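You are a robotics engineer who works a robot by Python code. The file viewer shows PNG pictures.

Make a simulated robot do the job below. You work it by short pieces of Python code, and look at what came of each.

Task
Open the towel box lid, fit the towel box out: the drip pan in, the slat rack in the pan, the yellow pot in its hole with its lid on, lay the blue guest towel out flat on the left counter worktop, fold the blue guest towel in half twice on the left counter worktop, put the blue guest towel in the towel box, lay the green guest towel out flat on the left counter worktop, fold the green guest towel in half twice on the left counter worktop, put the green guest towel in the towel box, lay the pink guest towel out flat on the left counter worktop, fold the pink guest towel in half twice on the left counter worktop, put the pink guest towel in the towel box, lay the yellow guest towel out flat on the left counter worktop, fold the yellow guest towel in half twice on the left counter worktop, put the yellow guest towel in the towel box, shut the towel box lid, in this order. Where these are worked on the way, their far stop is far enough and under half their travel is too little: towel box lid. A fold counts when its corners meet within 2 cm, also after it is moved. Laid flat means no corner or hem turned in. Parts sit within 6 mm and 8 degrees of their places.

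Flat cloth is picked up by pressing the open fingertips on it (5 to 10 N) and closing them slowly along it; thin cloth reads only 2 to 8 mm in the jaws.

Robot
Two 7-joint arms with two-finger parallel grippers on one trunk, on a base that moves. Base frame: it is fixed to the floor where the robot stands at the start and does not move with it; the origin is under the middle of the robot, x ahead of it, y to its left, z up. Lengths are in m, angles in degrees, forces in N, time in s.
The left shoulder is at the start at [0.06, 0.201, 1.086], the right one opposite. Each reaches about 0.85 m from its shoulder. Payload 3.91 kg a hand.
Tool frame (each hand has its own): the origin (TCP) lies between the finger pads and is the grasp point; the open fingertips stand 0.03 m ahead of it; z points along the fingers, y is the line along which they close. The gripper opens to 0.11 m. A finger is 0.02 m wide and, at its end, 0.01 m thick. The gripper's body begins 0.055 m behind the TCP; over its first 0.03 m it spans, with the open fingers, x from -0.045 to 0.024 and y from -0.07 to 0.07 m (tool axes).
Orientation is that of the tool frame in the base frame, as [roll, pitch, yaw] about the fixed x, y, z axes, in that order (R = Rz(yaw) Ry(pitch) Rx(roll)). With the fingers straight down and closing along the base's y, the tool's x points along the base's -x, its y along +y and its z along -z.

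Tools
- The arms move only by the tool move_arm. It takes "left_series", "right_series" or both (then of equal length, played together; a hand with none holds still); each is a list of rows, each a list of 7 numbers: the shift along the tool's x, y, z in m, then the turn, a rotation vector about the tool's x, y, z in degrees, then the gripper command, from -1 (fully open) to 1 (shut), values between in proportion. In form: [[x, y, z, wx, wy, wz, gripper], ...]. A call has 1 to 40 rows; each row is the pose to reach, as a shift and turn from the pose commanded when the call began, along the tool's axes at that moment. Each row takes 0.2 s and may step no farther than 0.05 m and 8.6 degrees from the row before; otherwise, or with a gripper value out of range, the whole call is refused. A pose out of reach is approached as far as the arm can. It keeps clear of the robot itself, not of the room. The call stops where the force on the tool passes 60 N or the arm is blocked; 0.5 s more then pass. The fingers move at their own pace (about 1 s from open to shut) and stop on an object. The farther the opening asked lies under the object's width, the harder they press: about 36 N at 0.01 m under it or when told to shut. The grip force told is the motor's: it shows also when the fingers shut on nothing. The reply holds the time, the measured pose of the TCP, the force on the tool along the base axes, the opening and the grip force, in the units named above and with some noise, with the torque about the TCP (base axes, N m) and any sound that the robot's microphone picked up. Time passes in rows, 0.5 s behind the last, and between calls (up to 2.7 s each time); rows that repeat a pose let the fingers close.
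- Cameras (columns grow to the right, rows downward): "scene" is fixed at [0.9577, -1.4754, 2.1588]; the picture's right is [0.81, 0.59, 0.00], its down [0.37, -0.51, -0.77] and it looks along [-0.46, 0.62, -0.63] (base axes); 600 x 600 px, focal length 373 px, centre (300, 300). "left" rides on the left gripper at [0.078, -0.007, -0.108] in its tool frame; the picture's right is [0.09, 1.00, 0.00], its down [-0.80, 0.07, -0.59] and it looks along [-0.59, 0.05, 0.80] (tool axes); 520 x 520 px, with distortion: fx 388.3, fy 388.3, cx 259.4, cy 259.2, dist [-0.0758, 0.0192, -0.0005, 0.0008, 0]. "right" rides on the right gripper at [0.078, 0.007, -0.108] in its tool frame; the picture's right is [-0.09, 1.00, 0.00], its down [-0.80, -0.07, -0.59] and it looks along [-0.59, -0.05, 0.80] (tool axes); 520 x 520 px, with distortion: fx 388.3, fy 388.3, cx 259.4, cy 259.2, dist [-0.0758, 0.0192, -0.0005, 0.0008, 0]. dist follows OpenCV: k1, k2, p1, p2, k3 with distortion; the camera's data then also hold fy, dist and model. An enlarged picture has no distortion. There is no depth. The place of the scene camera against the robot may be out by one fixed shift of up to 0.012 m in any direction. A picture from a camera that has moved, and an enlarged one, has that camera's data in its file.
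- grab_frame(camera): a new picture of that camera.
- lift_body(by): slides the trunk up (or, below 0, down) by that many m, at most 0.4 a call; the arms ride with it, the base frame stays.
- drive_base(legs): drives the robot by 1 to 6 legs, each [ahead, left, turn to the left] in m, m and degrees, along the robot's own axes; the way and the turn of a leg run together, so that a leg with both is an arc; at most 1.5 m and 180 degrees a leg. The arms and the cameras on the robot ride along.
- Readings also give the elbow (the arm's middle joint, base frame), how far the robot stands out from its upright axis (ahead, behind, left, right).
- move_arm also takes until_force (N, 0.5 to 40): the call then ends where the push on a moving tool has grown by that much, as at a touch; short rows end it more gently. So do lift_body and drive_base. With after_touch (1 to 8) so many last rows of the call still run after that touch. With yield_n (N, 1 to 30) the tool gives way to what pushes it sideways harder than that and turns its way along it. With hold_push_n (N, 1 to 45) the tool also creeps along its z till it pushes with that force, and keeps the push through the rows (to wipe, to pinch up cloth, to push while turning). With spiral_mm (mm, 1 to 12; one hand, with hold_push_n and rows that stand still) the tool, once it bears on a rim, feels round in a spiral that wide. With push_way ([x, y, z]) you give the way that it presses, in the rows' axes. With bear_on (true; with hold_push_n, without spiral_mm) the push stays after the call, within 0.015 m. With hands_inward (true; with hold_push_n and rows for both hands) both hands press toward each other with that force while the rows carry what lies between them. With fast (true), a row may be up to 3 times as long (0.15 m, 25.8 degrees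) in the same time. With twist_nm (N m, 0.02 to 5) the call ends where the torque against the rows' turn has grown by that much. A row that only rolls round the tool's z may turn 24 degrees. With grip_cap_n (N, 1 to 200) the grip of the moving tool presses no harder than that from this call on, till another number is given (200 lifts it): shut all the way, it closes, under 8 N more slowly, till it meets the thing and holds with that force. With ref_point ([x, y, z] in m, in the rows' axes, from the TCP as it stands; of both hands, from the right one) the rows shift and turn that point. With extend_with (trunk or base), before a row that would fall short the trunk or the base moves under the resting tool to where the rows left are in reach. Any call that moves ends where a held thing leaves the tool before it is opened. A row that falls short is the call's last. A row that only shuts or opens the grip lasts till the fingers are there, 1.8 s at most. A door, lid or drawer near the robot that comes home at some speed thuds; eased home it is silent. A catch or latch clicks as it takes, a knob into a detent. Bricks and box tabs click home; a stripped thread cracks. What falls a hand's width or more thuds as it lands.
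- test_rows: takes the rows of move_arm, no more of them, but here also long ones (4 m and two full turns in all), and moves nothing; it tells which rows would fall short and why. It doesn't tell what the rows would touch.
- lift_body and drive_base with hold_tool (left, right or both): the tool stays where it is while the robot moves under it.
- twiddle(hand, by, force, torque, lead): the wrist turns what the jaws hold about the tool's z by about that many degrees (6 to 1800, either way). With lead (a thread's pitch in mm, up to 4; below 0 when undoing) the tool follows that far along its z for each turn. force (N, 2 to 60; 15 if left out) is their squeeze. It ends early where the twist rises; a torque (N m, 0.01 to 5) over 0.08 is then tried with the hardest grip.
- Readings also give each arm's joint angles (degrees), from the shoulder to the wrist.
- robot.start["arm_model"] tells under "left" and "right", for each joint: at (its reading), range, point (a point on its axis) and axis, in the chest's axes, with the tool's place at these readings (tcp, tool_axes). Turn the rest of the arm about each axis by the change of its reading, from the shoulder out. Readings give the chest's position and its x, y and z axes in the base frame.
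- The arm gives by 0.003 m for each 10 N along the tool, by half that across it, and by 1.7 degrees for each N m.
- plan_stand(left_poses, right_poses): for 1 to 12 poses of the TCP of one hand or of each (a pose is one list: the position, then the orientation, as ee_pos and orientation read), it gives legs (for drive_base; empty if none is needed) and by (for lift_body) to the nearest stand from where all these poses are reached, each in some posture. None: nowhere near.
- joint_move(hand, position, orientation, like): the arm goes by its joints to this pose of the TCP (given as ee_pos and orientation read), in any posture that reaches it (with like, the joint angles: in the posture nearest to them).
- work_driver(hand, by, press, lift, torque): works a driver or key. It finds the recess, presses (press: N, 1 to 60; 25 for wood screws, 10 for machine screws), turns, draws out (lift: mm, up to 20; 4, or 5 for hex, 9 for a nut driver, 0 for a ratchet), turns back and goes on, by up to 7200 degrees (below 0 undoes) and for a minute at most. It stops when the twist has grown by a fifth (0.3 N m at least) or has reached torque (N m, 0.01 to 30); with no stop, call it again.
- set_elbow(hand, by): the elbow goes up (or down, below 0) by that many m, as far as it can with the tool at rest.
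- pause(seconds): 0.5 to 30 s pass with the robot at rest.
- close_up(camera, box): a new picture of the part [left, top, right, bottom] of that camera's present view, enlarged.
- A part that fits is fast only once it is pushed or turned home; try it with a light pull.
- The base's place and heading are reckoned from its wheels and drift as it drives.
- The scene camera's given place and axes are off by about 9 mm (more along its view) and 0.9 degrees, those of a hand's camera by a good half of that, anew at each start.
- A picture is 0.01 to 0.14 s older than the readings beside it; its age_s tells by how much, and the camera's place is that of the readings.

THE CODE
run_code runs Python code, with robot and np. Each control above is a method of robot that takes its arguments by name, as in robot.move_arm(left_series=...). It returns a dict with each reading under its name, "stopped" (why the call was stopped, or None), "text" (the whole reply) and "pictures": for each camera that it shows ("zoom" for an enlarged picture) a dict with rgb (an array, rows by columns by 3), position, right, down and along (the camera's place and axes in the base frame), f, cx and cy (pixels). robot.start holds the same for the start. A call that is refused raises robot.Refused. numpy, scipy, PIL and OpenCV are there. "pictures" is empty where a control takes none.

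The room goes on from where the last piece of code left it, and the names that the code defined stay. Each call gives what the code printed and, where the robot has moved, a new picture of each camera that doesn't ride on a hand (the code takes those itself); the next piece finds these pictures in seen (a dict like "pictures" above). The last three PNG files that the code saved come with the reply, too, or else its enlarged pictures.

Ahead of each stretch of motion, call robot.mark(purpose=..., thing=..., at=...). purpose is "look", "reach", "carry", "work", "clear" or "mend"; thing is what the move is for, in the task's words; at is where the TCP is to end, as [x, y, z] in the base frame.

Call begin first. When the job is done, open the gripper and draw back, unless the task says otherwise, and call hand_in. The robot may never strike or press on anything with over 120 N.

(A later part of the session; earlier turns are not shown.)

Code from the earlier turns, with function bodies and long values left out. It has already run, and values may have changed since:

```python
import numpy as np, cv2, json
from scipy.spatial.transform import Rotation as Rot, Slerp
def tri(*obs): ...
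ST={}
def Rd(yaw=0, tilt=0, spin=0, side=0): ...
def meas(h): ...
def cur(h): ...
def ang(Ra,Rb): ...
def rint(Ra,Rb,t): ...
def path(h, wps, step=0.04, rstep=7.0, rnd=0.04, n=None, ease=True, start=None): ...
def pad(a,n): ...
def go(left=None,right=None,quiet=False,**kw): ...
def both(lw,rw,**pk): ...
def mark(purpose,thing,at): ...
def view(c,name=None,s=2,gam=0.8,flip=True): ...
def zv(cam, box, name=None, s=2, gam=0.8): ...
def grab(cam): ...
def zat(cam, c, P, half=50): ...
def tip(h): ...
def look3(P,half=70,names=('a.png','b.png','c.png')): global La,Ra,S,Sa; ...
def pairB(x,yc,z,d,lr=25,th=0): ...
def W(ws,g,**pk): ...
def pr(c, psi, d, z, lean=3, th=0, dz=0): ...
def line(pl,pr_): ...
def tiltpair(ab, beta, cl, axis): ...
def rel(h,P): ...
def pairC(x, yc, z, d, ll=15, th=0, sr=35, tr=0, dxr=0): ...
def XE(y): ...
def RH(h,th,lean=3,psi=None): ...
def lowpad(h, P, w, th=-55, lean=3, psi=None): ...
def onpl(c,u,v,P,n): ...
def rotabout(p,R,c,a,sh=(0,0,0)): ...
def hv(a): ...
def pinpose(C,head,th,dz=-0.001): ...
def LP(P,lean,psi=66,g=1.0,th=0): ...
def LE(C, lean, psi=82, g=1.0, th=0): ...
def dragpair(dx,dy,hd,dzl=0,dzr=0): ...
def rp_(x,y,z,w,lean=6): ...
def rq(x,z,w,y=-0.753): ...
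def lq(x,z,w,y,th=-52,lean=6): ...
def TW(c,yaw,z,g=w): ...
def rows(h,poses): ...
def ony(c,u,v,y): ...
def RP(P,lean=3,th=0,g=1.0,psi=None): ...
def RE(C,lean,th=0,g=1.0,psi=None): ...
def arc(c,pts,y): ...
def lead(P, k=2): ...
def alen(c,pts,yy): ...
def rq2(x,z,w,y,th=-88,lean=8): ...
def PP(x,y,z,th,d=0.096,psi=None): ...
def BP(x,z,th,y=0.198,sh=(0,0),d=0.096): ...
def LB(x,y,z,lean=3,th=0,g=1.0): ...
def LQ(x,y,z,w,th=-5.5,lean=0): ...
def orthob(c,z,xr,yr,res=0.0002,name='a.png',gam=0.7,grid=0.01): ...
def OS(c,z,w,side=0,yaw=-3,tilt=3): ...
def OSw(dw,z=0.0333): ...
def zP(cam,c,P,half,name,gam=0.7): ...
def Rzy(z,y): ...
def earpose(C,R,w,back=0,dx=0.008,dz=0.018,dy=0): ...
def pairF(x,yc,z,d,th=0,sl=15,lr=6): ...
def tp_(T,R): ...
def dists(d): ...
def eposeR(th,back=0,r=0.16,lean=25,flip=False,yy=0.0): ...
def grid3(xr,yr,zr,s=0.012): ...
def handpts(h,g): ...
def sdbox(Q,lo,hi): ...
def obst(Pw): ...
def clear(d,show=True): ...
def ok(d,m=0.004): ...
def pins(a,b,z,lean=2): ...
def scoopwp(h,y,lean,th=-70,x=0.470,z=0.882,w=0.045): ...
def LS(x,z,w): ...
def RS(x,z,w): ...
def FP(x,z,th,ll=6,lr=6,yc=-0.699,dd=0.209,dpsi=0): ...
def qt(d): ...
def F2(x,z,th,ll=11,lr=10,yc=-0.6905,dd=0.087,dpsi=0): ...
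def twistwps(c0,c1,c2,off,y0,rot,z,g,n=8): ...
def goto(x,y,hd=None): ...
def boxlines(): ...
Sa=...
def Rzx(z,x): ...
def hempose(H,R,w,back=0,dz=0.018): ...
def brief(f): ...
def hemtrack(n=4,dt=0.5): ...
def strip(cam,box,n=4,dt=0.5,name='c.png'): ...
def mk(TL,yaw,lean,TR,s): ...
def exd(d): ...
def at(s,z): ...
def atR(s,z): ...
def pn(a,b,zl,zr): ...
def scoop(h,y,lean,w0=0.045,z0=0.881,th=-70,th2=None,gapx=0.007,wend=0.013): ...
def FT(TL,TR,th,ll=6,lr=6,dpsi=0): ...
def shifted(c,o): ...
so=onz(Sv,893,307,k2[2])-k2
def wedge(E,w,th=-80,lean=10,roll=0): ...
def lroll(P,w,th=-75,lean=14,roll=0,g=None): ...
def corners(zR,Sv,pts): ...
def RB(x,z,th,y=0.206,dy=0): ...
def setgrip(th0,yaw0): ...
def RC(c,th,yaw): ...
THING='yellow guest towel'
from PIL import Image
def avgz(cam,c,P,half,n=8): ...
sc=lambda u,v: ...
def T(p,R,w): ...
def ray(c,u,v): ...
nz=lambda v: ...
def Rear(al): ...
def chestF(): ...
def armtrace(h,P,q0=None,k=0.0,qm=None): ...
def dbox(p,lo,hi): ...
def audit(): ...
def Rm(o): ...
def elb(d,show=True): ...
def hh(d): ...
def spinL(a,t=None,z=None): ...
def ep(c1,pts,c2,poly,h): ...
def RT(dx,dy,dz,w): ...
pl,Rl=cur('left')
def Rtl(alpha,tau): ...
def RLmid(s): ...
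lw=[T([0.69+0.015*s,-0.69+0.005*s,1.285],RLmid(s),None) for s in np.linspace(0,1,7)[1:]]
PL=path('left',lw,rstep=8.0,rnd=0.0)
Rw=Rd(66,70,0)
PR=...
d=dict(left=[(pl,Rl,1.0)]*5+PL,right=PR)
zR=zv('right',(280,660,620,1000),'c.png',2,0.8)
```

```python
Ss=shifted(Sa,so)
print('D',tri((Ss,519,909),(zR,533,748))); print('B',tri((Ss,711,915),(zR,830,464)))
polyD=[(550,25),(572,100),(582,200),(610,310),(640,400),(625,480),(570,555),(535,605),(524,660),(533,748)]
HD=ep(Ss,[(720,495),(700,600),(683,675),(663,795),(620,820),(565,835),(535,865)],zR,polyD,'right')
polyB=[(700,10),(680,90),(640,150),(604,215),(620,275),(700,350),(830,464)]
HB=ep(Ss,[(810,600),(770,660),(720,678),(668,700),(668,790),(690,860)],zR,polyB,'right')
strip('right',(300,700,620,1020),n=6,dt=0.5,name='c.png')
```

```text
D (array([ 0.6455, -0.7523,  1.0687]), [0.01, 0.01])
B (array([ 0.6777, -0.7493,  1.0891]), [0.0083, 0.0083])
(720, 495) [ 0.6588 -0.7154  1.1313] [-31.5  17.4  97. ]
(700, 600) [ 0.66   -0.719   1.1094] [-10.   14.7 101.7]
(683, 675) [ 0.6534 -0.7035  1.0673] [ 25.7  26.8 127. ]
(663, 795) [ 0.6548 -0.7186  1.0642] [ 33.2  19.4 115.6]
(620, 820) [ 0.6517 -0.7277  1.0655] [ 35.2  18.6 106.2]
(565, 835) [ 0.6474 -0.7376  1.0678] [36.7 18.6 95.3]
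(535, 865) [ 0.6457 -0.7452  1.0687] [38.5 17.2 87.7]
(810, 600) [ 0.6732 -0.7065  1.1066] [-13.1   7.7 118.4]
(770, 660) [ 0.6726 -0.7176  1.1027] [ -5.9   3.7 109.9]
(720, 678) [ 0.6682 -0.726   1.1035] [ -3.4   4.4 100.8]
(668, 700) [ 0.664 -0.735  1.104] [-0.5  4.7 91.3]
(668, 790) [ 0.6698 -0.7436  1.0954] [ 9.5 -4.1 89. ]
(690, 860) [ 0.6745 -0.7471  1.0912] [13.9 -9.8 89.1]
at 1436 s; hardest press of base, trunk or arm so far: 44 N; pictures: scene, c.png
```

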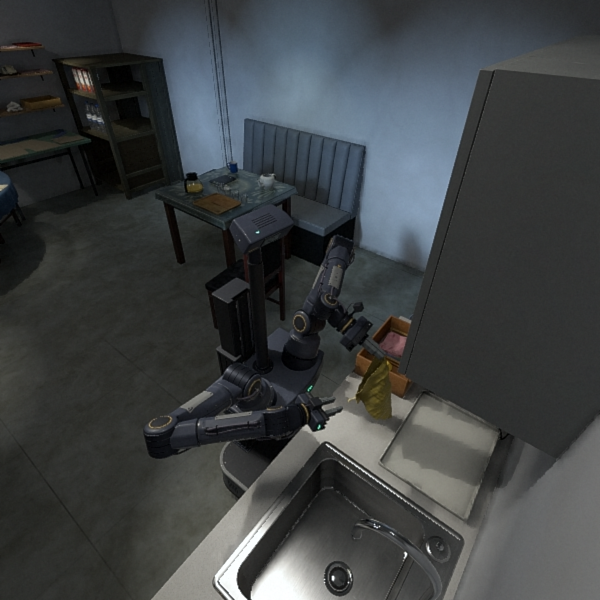

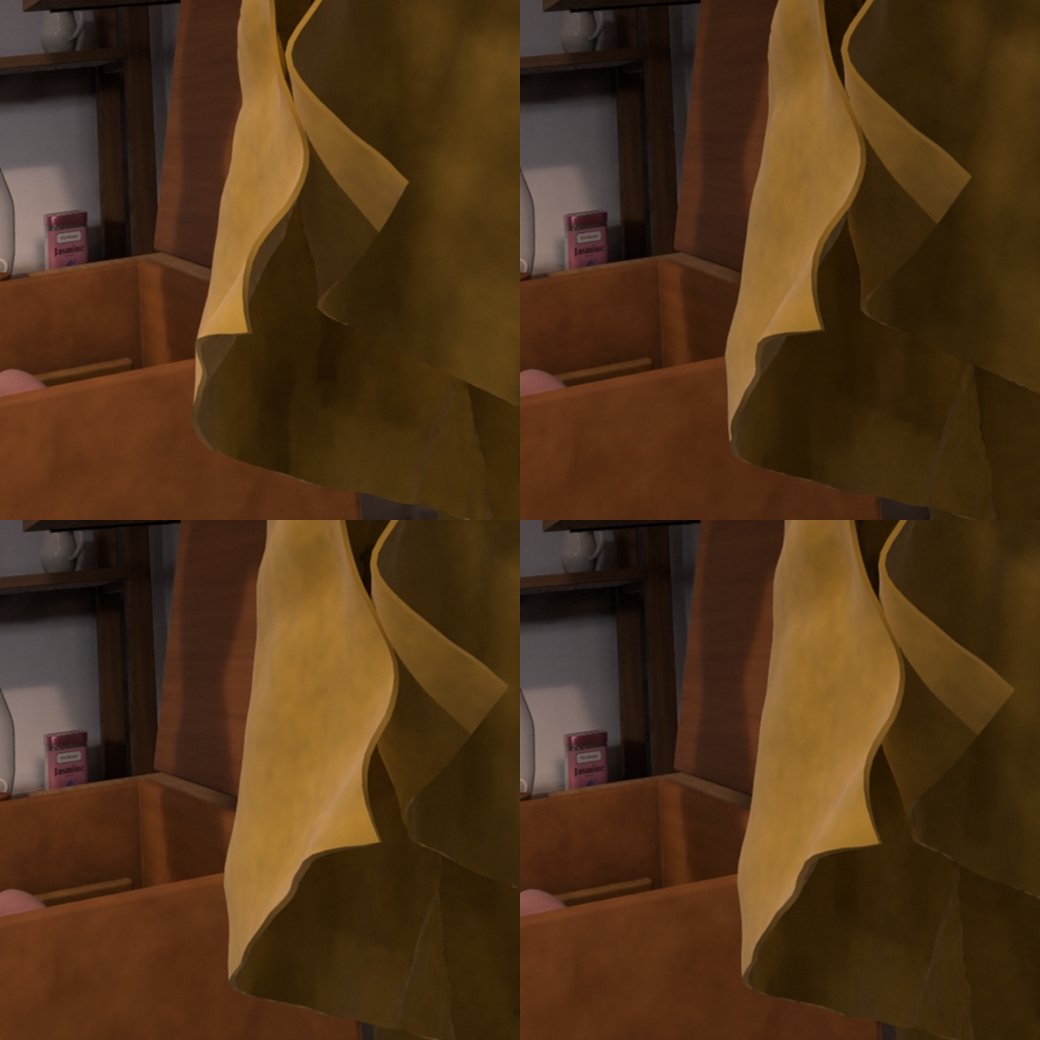

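```python
robot.pause(seconds=8)
ims=[];obs=[]
for i in range(6):
    S=grab('scene'); zs_=view(zat('scene',S,np.array([0.655,-0.73,1.10]),20),None,2,0.8,flip=False); zr_=zv('right',(300,700,620,1020),None,2,0.8)
    obs.append((zs_,zr_)); 
    if i<5: robot.pause(seconds=0.6)
def grid(ims,name,s=400): 
    a=[np.array(Image.fromarray(im).resize((s,s),Image.LANCZOS)) for im in ims]; Image.fromarray(np.vstack([np.hstack(a[:3]),np.hstack(a[3:])])).save(name)
grid([o[0]['rgb'] for o in obs],'a.png'); grid([o[1]['rgb'] for o in obs],'b.png')
```

```text
at 1447 s; hardest press of base, trunk or arm so far: 44 N; pictures: scene, a.png, b.png
```

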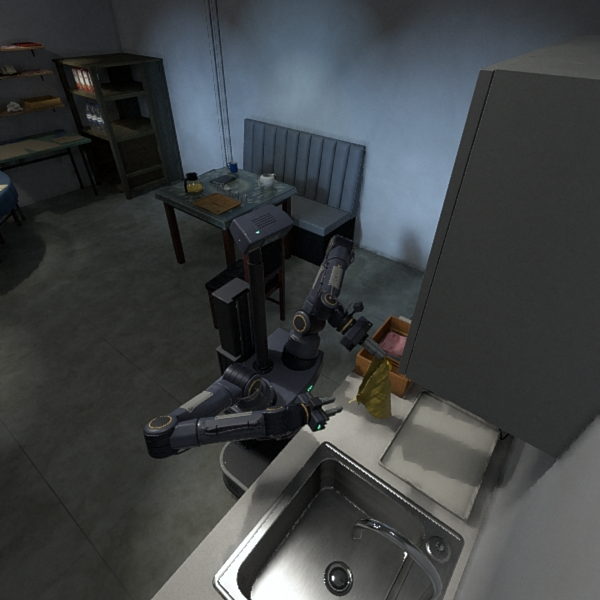

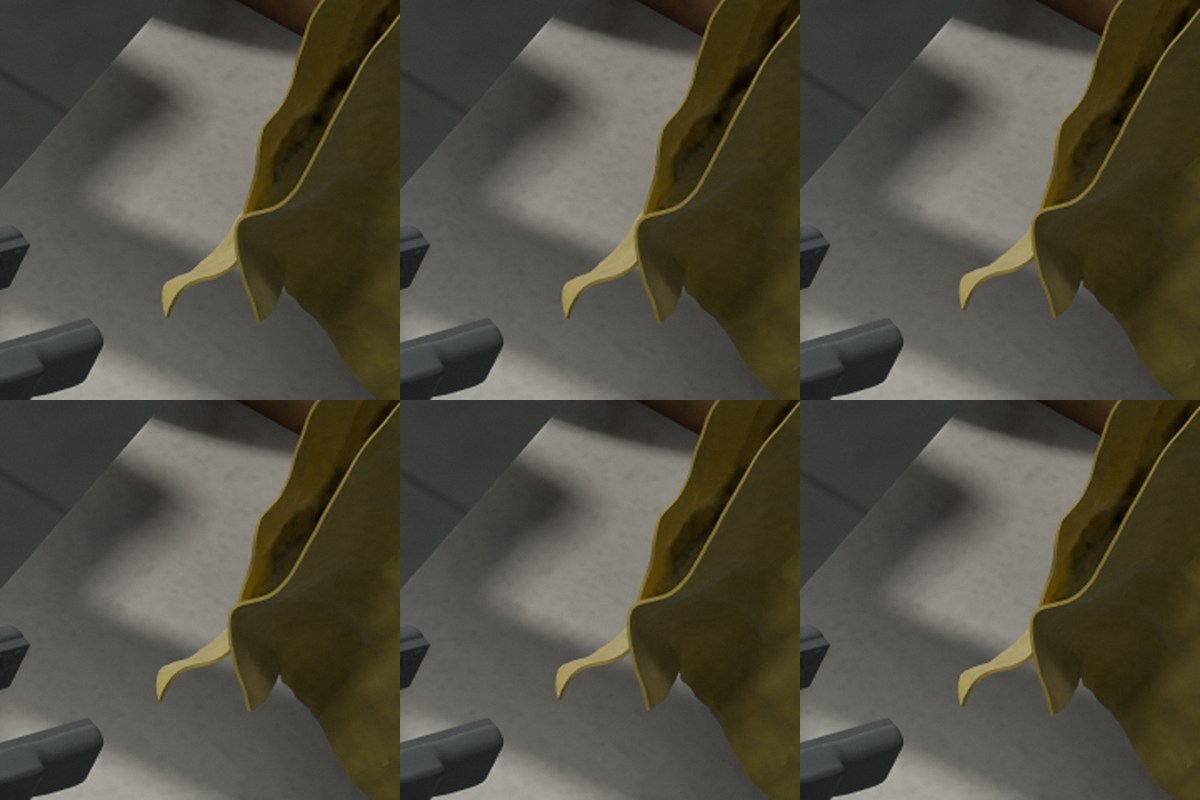

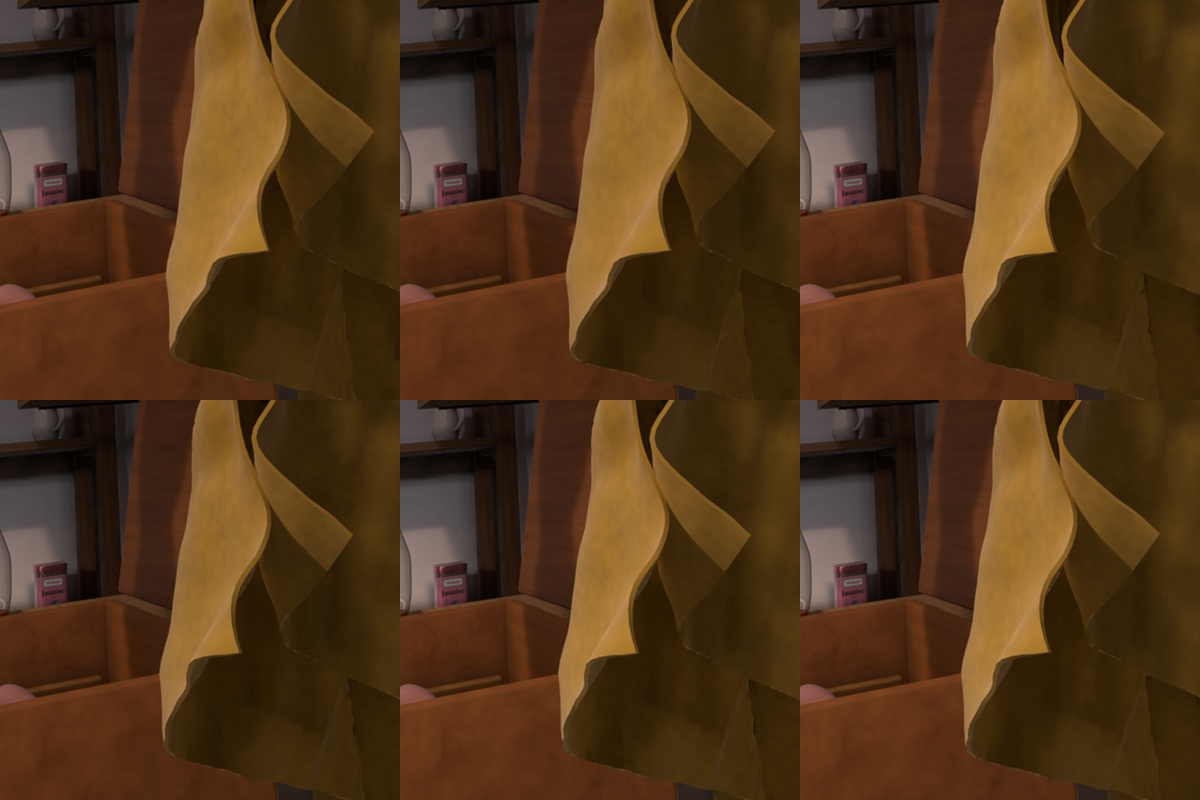

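```python
zs_,zr_=obs[2]; zs_=shifted(zs_,so)
Image.fromarray(zs_['rgb']).save('a.png'); Image.fromarray(zr_['rgb']).save('b.png')
print('D',tri((zs_,489,927),(zr_,663,653))); print('B',tri((zs_,765,950),(zr_,945,346)))
```

```text
D (array([ 0.6494, -0.7577,  1.0731]), [0.0011, 0.0011])
B (array([ 0.6812, -0.7553,  1.0934]), [0.0012, 0.0012])
at 1447 s; hardest press of base, trunk or arm so far: 44 N; pictures: a.png, b.png
```

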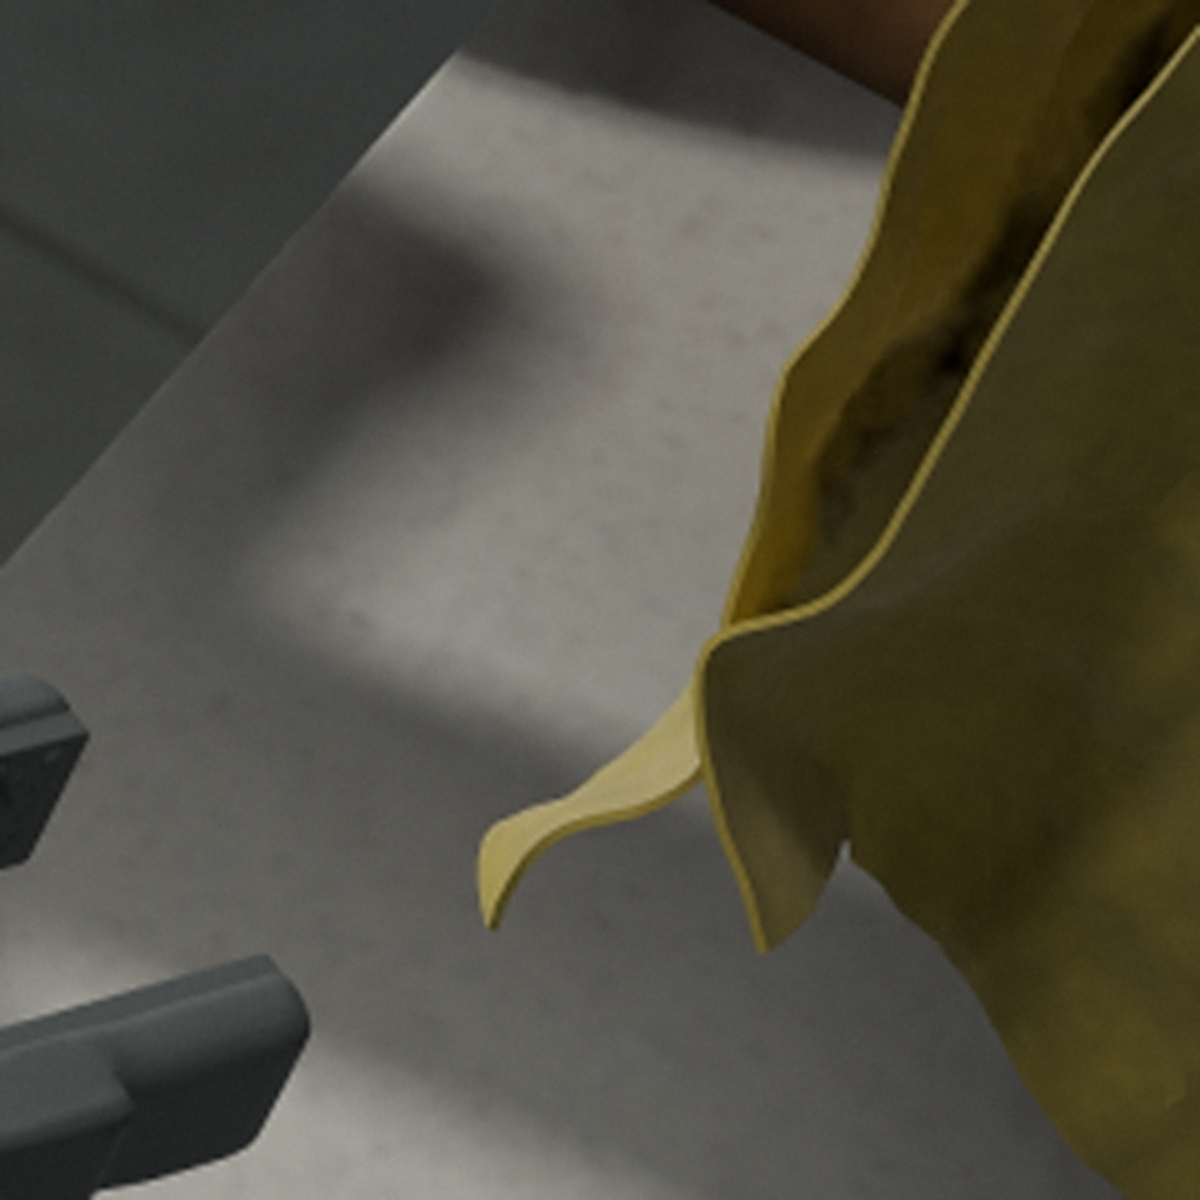

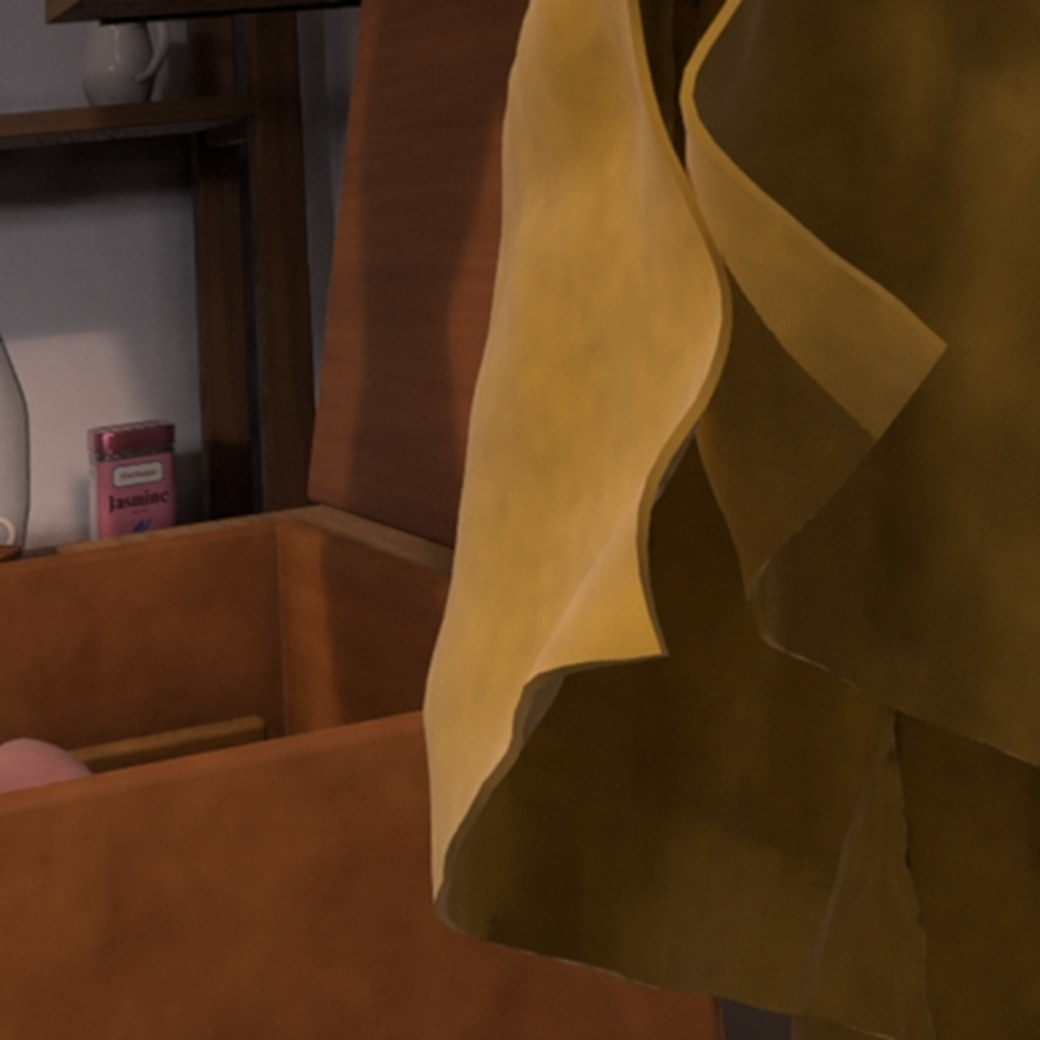

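```python
print('A-D'); HD=ep(zr_,[(632,10),(660,130),(700,220),(728,300),(715,385),(675,455),(648,510),(645,580),(663,653)],zs_,[(765,500),(730,610),(712,690),(700,770),(640,810),(560,833),(520,870),(492,928)],'right')
print('D-C'); HC=ep(zr_,[(600,661),(540,680),(515,740),(470,810),(443,900)],zs_,[(492,928),(478,870),(490,830),(560,800),(640,745),(695,680),(730,620)],'right')
print('A-B'); HB=ep(zr_,[(730,10),(688,90),(715,150),(800,230),(880,285)],zs_,[(880,555),(830,600),(730,633),(703,665),(705,770),(735,870),(765,950)],'right')
print(tri((zs_,847,845),(zr_,755,610)))
```

```text
A-D
(632, 10) [ 0.6626 -0.7296  1.1279] [-24.4   8.3  87.3]
(660, 130) [ 0.6627 -0.7337  1.1158] [-11.8   6.5  87.9]
(700, 220) [ 0.664  -0.7387  1.107 ] [-2.2  3.2 87.1]
(728, 300) [ 0.6651 -0.741   1.0996] [ 5.4  1.3 88.1]
(715, 385) [ 0.6642 -0.7385  1.092 ] [11.9  3.1 92.5]
(675, 455) [ 0.6619 -0.7328  1.0857] [16.3  7.4 98.7]
(648, 510) [ 0.6603 -0.7287  1.0808] [ 19.9  10.4 103.3]
(645, 580) [ 0.6587 -0.7305  1.075 ] [ 26.2  11.2 103.1]
(663, 653) [ 0.65   -0.7537  1.0729] [36.5  9.8 80.6]
D-C
(600, 661) [ 0.6452 -0.7516  1.0728] [36.7 15.1 80.6]
(540, 680) [ 0.6496 -0.7249  1.0671] [ 33.1  21.7 107.3]
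(515, 740) [ 0.6481 -0.7211  1.0616] [ 37.3  24.5 111.8]
(470, 810) [ 0.6469 -0.7102  1.054 ] [ 41.2  30.  123.4]
(443, 900) [ 0.6445 -0.7076  1.0462] [ 48.1  33.1 127.4]
A-B
(730, 10) [ 0.6756 -0.7262  1.1273] [-26.7  -2.3  95.3]
(688, 90) [ 0.6731 -0.7202  1.1194] [-20.9   2.3 102.1]
(715, 150) [ 0.6643 -0.7426  1.1134] [-7.   1.4 81.7]
(800, 230) [ 0.6694 -0.7488  1.1055] [ 1.7 -5.8 80.9]
(880, 285) [ 0.6753 -0.7526  1.1   ] [  7.2 -12.7  81.7]
(array([ 0.6756, -0.7205,  1.0682]), [0.001, 0.001])
at 1447 s; hardest press of base, trunk or arm so far: 44 N; pictures: none, as the robot has not moved
```

```python
Dc=np.array([0.6494,-0.7577,1.0731])
RD=Rzx(nz([-0.03,0.89,-0.46]),np.array([-0.40,-0.42,-0.81])); print(np.round(RD.T,2))
P=path('right',[earpose(Dc,RD,0.026,back=0.042,dx=0.007,dz=0.019,dy=-0.002)],step=0.02,rstep=6)
d=dict(right=P); print(len(P)); mark('reach',THING,earpose(Dc,RD,0.026)[0])
if ok(d) and elb(d) and hh(d):
    r=go(**d); print(ST['right_elbow']); look3(np.array([0.655,-0.755,1.085]),20); zR=zv('right',(380,500,740,860),'c.png',2,0.8)
```

```text
[[-0.4  -0.43 -0.81]
 [-0.92  0.16  0.37]
 [-0.03  0.89 -0.46]]
7
clearance mm: all over 25
every row is in reach
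right arm clear 220 mm (counter, row 6) q end [-122.  -55.  -94.  106.  -16.   56.  -43.] elbow [array([ 0.43, -1.19,  1.19]), array([ 0.43, -1.19,  1.19])]
hands apart 131 mm (row 4)
t=1449.2 stop=None
 r p=[0.6547, -0.8017, 1.1028] o=[140.7, 53.8, -133.1] F=[-0.5, 0.6, -0.4] M=[-0.01, -0.02, -0.02] w=0.0270 gf=0.1 q=[-121.5, -54.4, -93.9, 106.5, -15.5, 55.8, -42.8]
  >> right joints allow a turn about the tool's z of: [240.0, -150.0] | hardest press of base, trunk or arm so far: 44 N | stops so far: 1
[0.43, -1.193, 1.19]
at 1449 s; hardest press of base, trunk or arm so far: 44 N; pictures: scene, a.png, b.png, c.png
```

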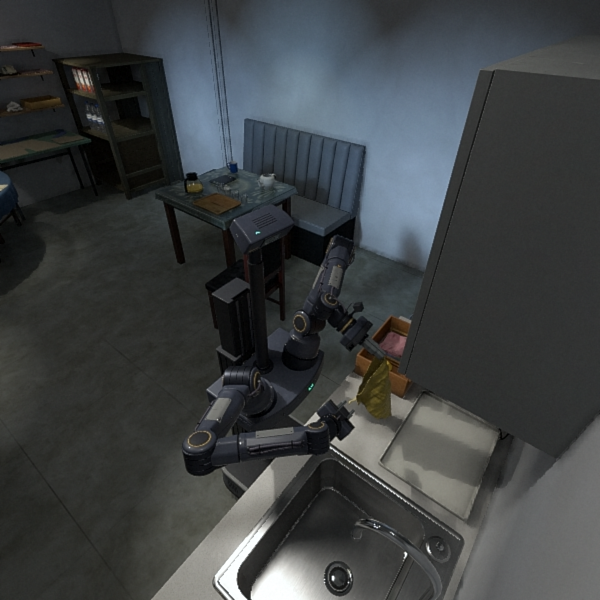

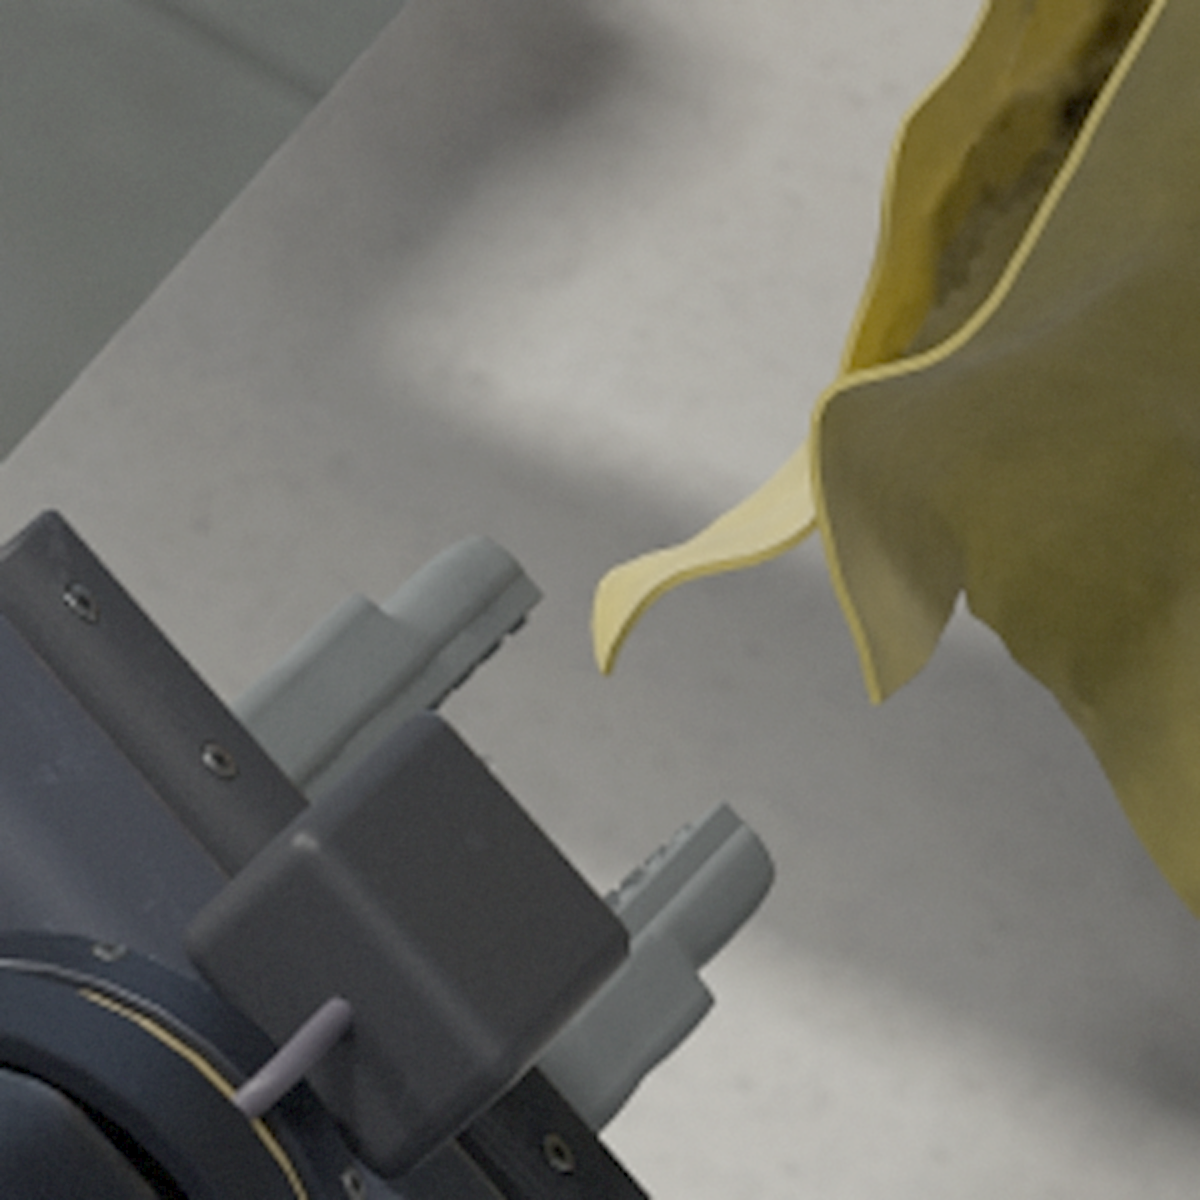

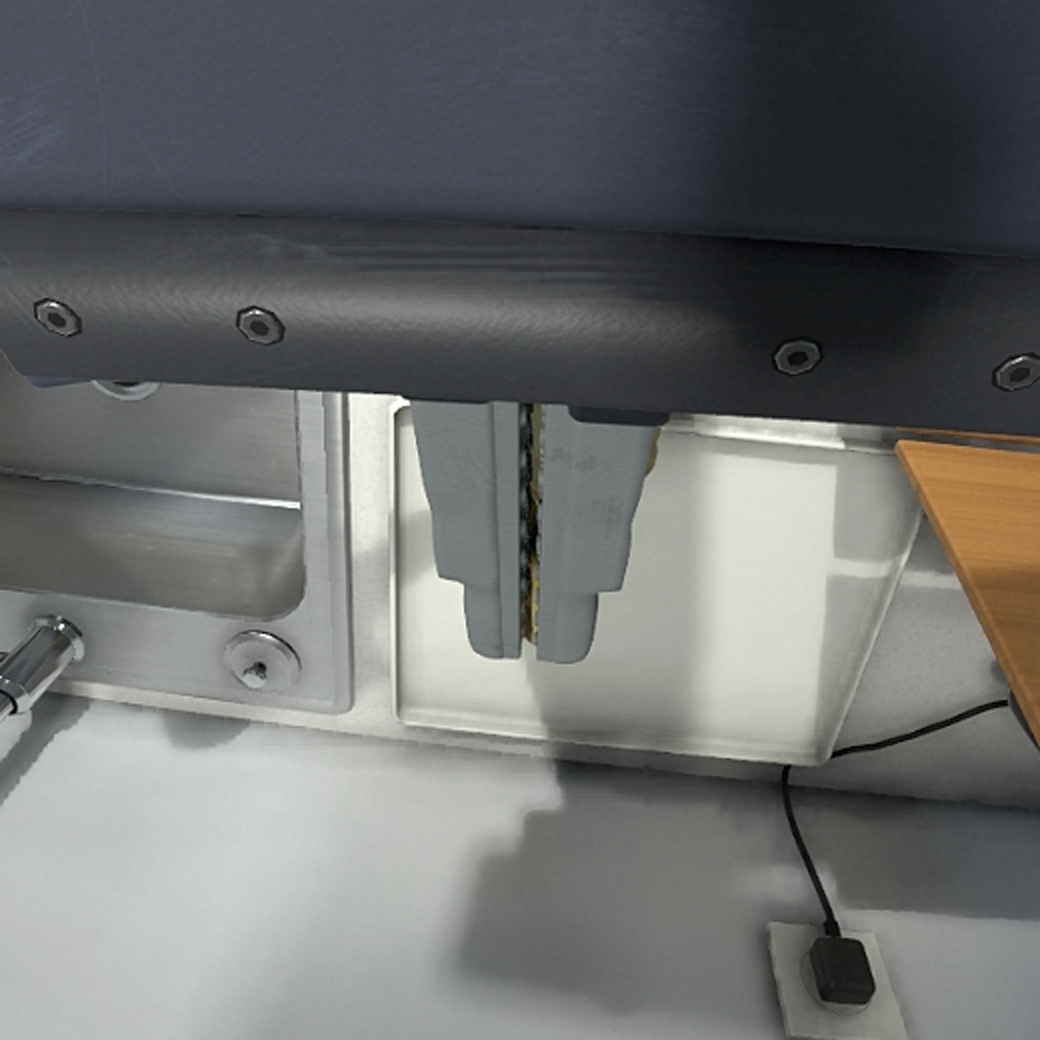

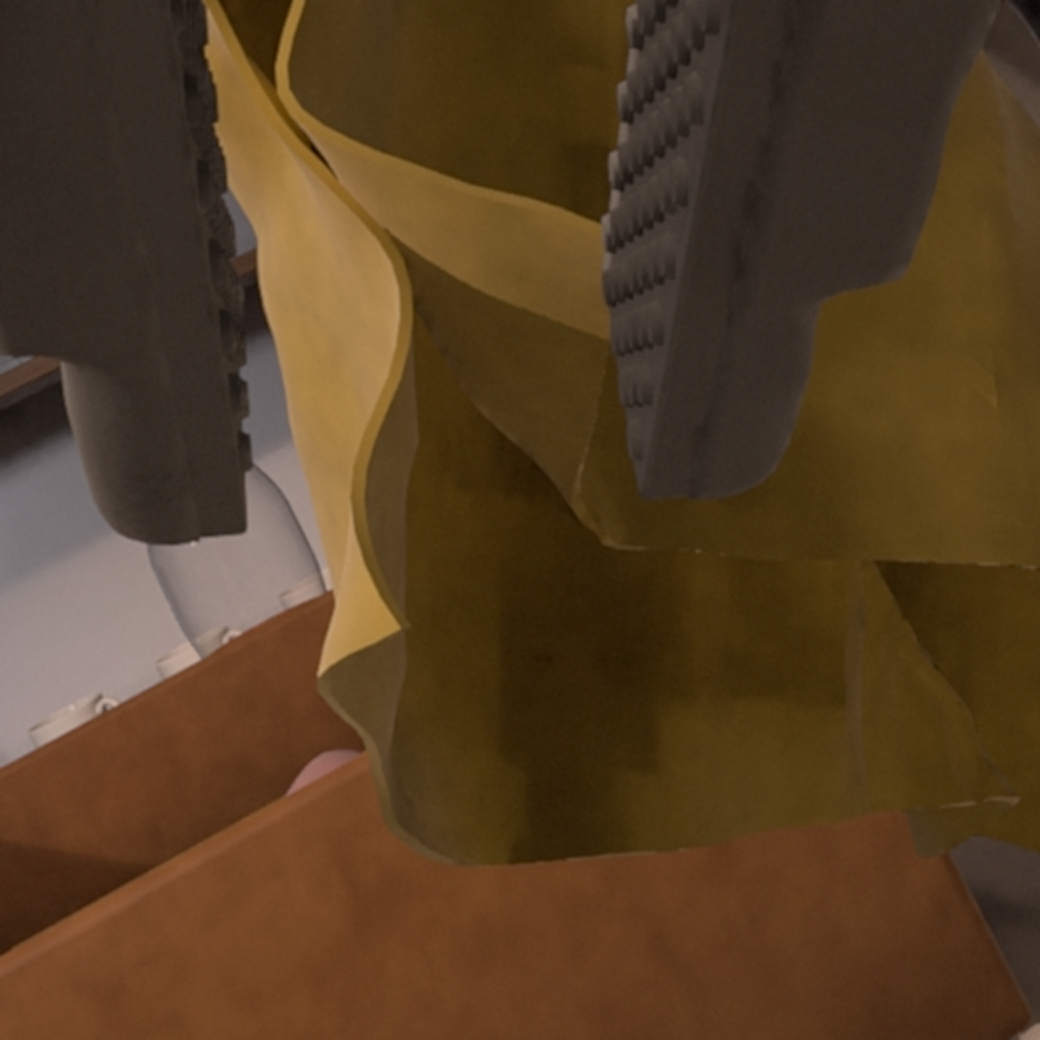

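```python
Ss=shifted(Sa,so)
Dc,res=tri((Ss,607,673),(zR,404,628)); print(Dc,res,rel('right',Dc))
pm_,Rm_=meas('right'); e_=rel('right',Dc)/1000
p0,R0=cur('right')
dx,dy,dz=e_[0]-0.0075,e_[1]+0.002,e_[2]+0.019
print(dx,dy,dz)
if res[0]<0.003 and abs(dx)<0.008 and abs(dy)<0.009:
    P=path('right',[RT(dx,dy,dz-0.012,0.024),RT(dx,dy,dz,0.016)],step=0.012,rnd=0.003)+[RT(dx,dy,dz,0.009)]
    d=dict(right=P)
    if ok(d):
        r=go(**d); look3(np.array([0.655,-0.755,1.085]),20); zR=zv('right',(420,520,660,760),'c.png',2,0.8)
```

```text
[ 0.6484 -0.7564  1.0726] [0.0007, 0.0007] [ 7.4  1.5 24.3]
-9.99999999999994e-05 0.0035 0.043300000000000005
clearance mm: all over 25
every row is in reach
t=1450.8 stop=None
 r p=[0.6504, -0.7626, 1.0843] o=[140.4, 53.8, -133.3] F=[-0.4, 0.9, -0.8] M=[0.03, -0.01, 0.0] w=0.0097 gf=0.0 q=[-126.9, -55.7, -97.9, 109.8, -17.6, 48.2, -40.9]
  >> right joints allow a turn about the tool's z of: [220.0, -160.0] | hardest press of base, trunk or arm so far: 44 N | stops so far: 1
at 1451 s; hardest press of base, trunk or arm so far: 44 N; pictures: scene, a.png, b.png, c.png
```

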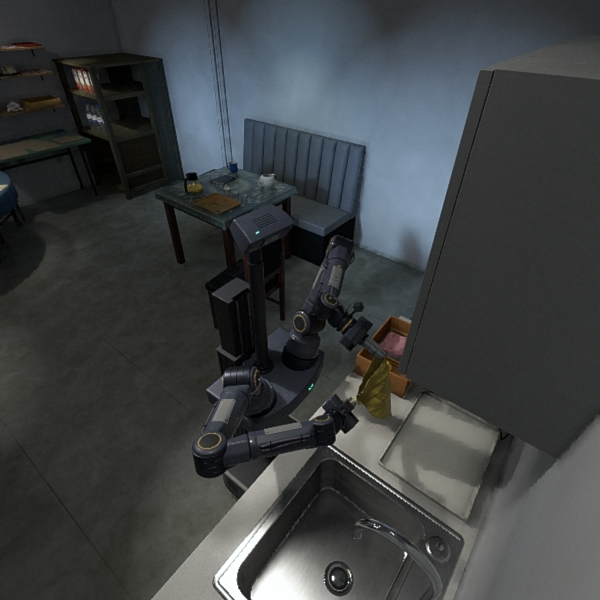

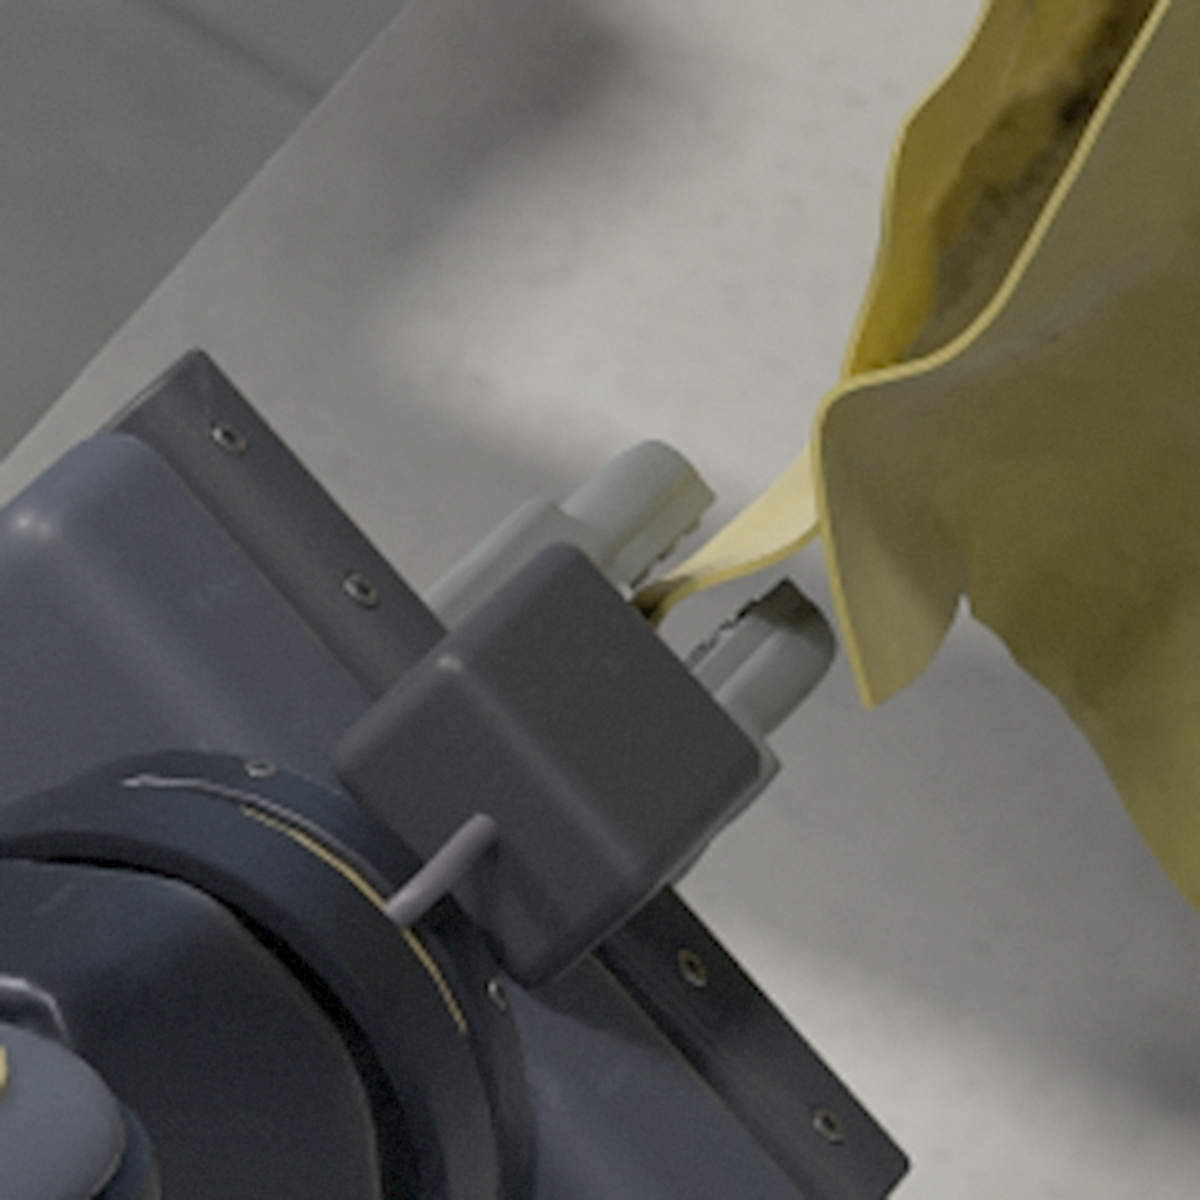

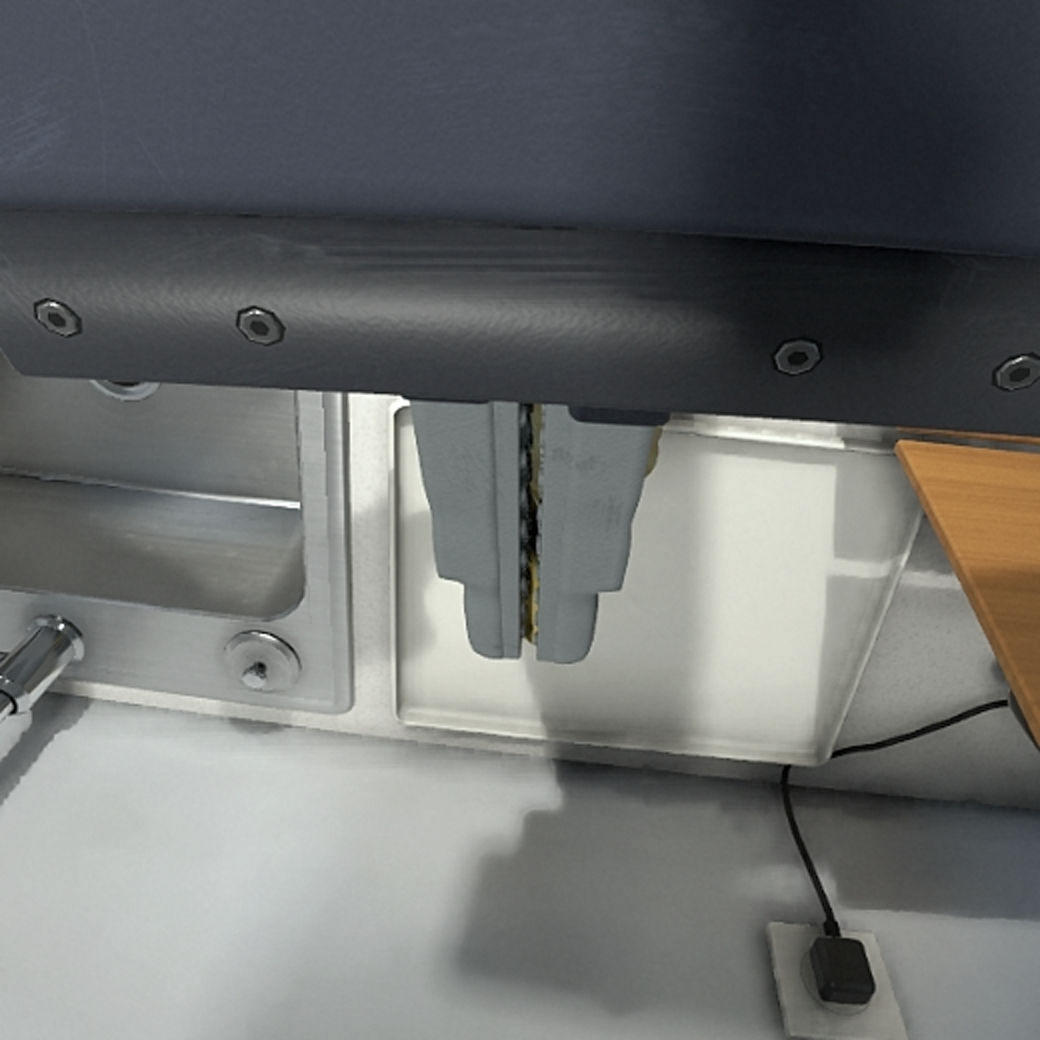

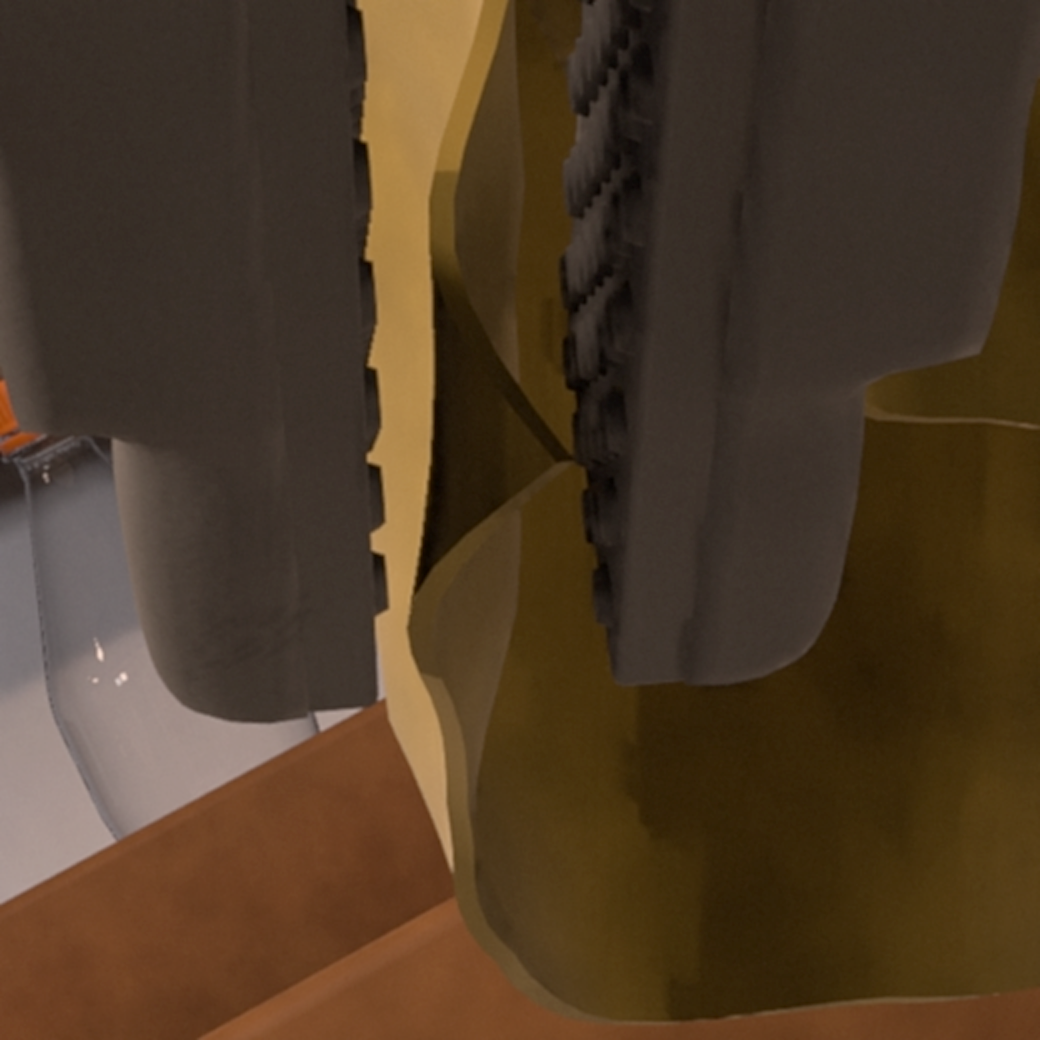

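```python
p0,R0=cur('right'); mark('reach',THING,p0)
r=go(right=[(p0,R0,1.0)])
f1=FP(0.615,1.255,-18,yc=-0.698,dd=0.190); f2=FP(0.485,1.165,-8,yc=-0.698,dd=0.198)
print(type(f1),f1)
pl,Rl=cur('left'); pr_,Rr_=cur('right')
lm=T([0.675,-0.645,1.275],rint(Rl,f1[0][1],0.5),None); rm=T([0.64,-0.775,1.15],rint(Rr_,f1[1][1],0.5),None)
G1=lambda w:(w[0],w[1],1.0)
d=both([lm,G1(f1[0]),G1(f2[0])],[rm,G1(f1[1]),G1(f2[1])],step=0.025,rstep=6.5,rnd=0.04)
print(len(d['left']),exd(d)); print(ok(d),elb(d),hh(d))
```

```text
t=1451.4 stop=None
 r p=[0.6499, -0.7633, 1.0842] o=[140.8, 54.0, -132.9] F=[-0.1, 0.9, -0.8] M=[0.04, 0.01, 0.04] w=0.0018 gf=35.7 q=[-126.7, -55.7, -97.8, 110.0, -17.7, 48.1, -41.1]
  >> right joints allow a turn about the tool's z of: [220.0, -160.0] | hardest press of base, trunk or arm so far: 44 N | stops so far: 1
<class 'tuple'> ((array([ 0.6096, -0.6021,  1.2834]), array([[ 0.0713,  0.9503,  0.303 ],
       [ 0.9925, -0.0373, -0.1165],
       [-0.0994,  0.309 , -0.9458]])), (array([ 0.6019, -0.7983,  1.2834]), array([[-0.0068, -0.9503,  0.3112],
       [-0.995 ,  0.0373,  0.0924],
       [-0.0994, -0.309 , -0.9458]])))
23 [203, 194, 186, 179, 173, 168, 164, 159, 155, 153, 153, 155, 159, 163, 168, 173, 177, 178, 179, 179, 180, 181, 181]
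clearance mm: all over 25
right hand would fall short: row 8, 9, 10, 11, 12, 13 (row 8: joint 1 at its end (1 is at the shoulder); short by 0.016 m and 5.0 degrees; another posture of the arm reaches the last pose; with extend_with the robot looks for a place from which the rows are in reach)
left arm clear 221 mm (cab, row 15) q end [-20. -15.  23. 115. -10.  83. -49.] elbow [array([ 0.2 , -0.39,  1.39]), array([ 0.23, -0.36,  1.38])]
right arm clear 178 mm (cab, row 8) q end [-82. -12. -25. 114. -19.  85. -31.] elbow [array([ 0.33, -1.1 ,  1.36]), array([ 0.28, -1.08,  1.37])]
hands apart 80 mm (row 11)
False True True
at 1452 s; hardest press of base, trunk or arm so far: 44 N; pictures: scene
```

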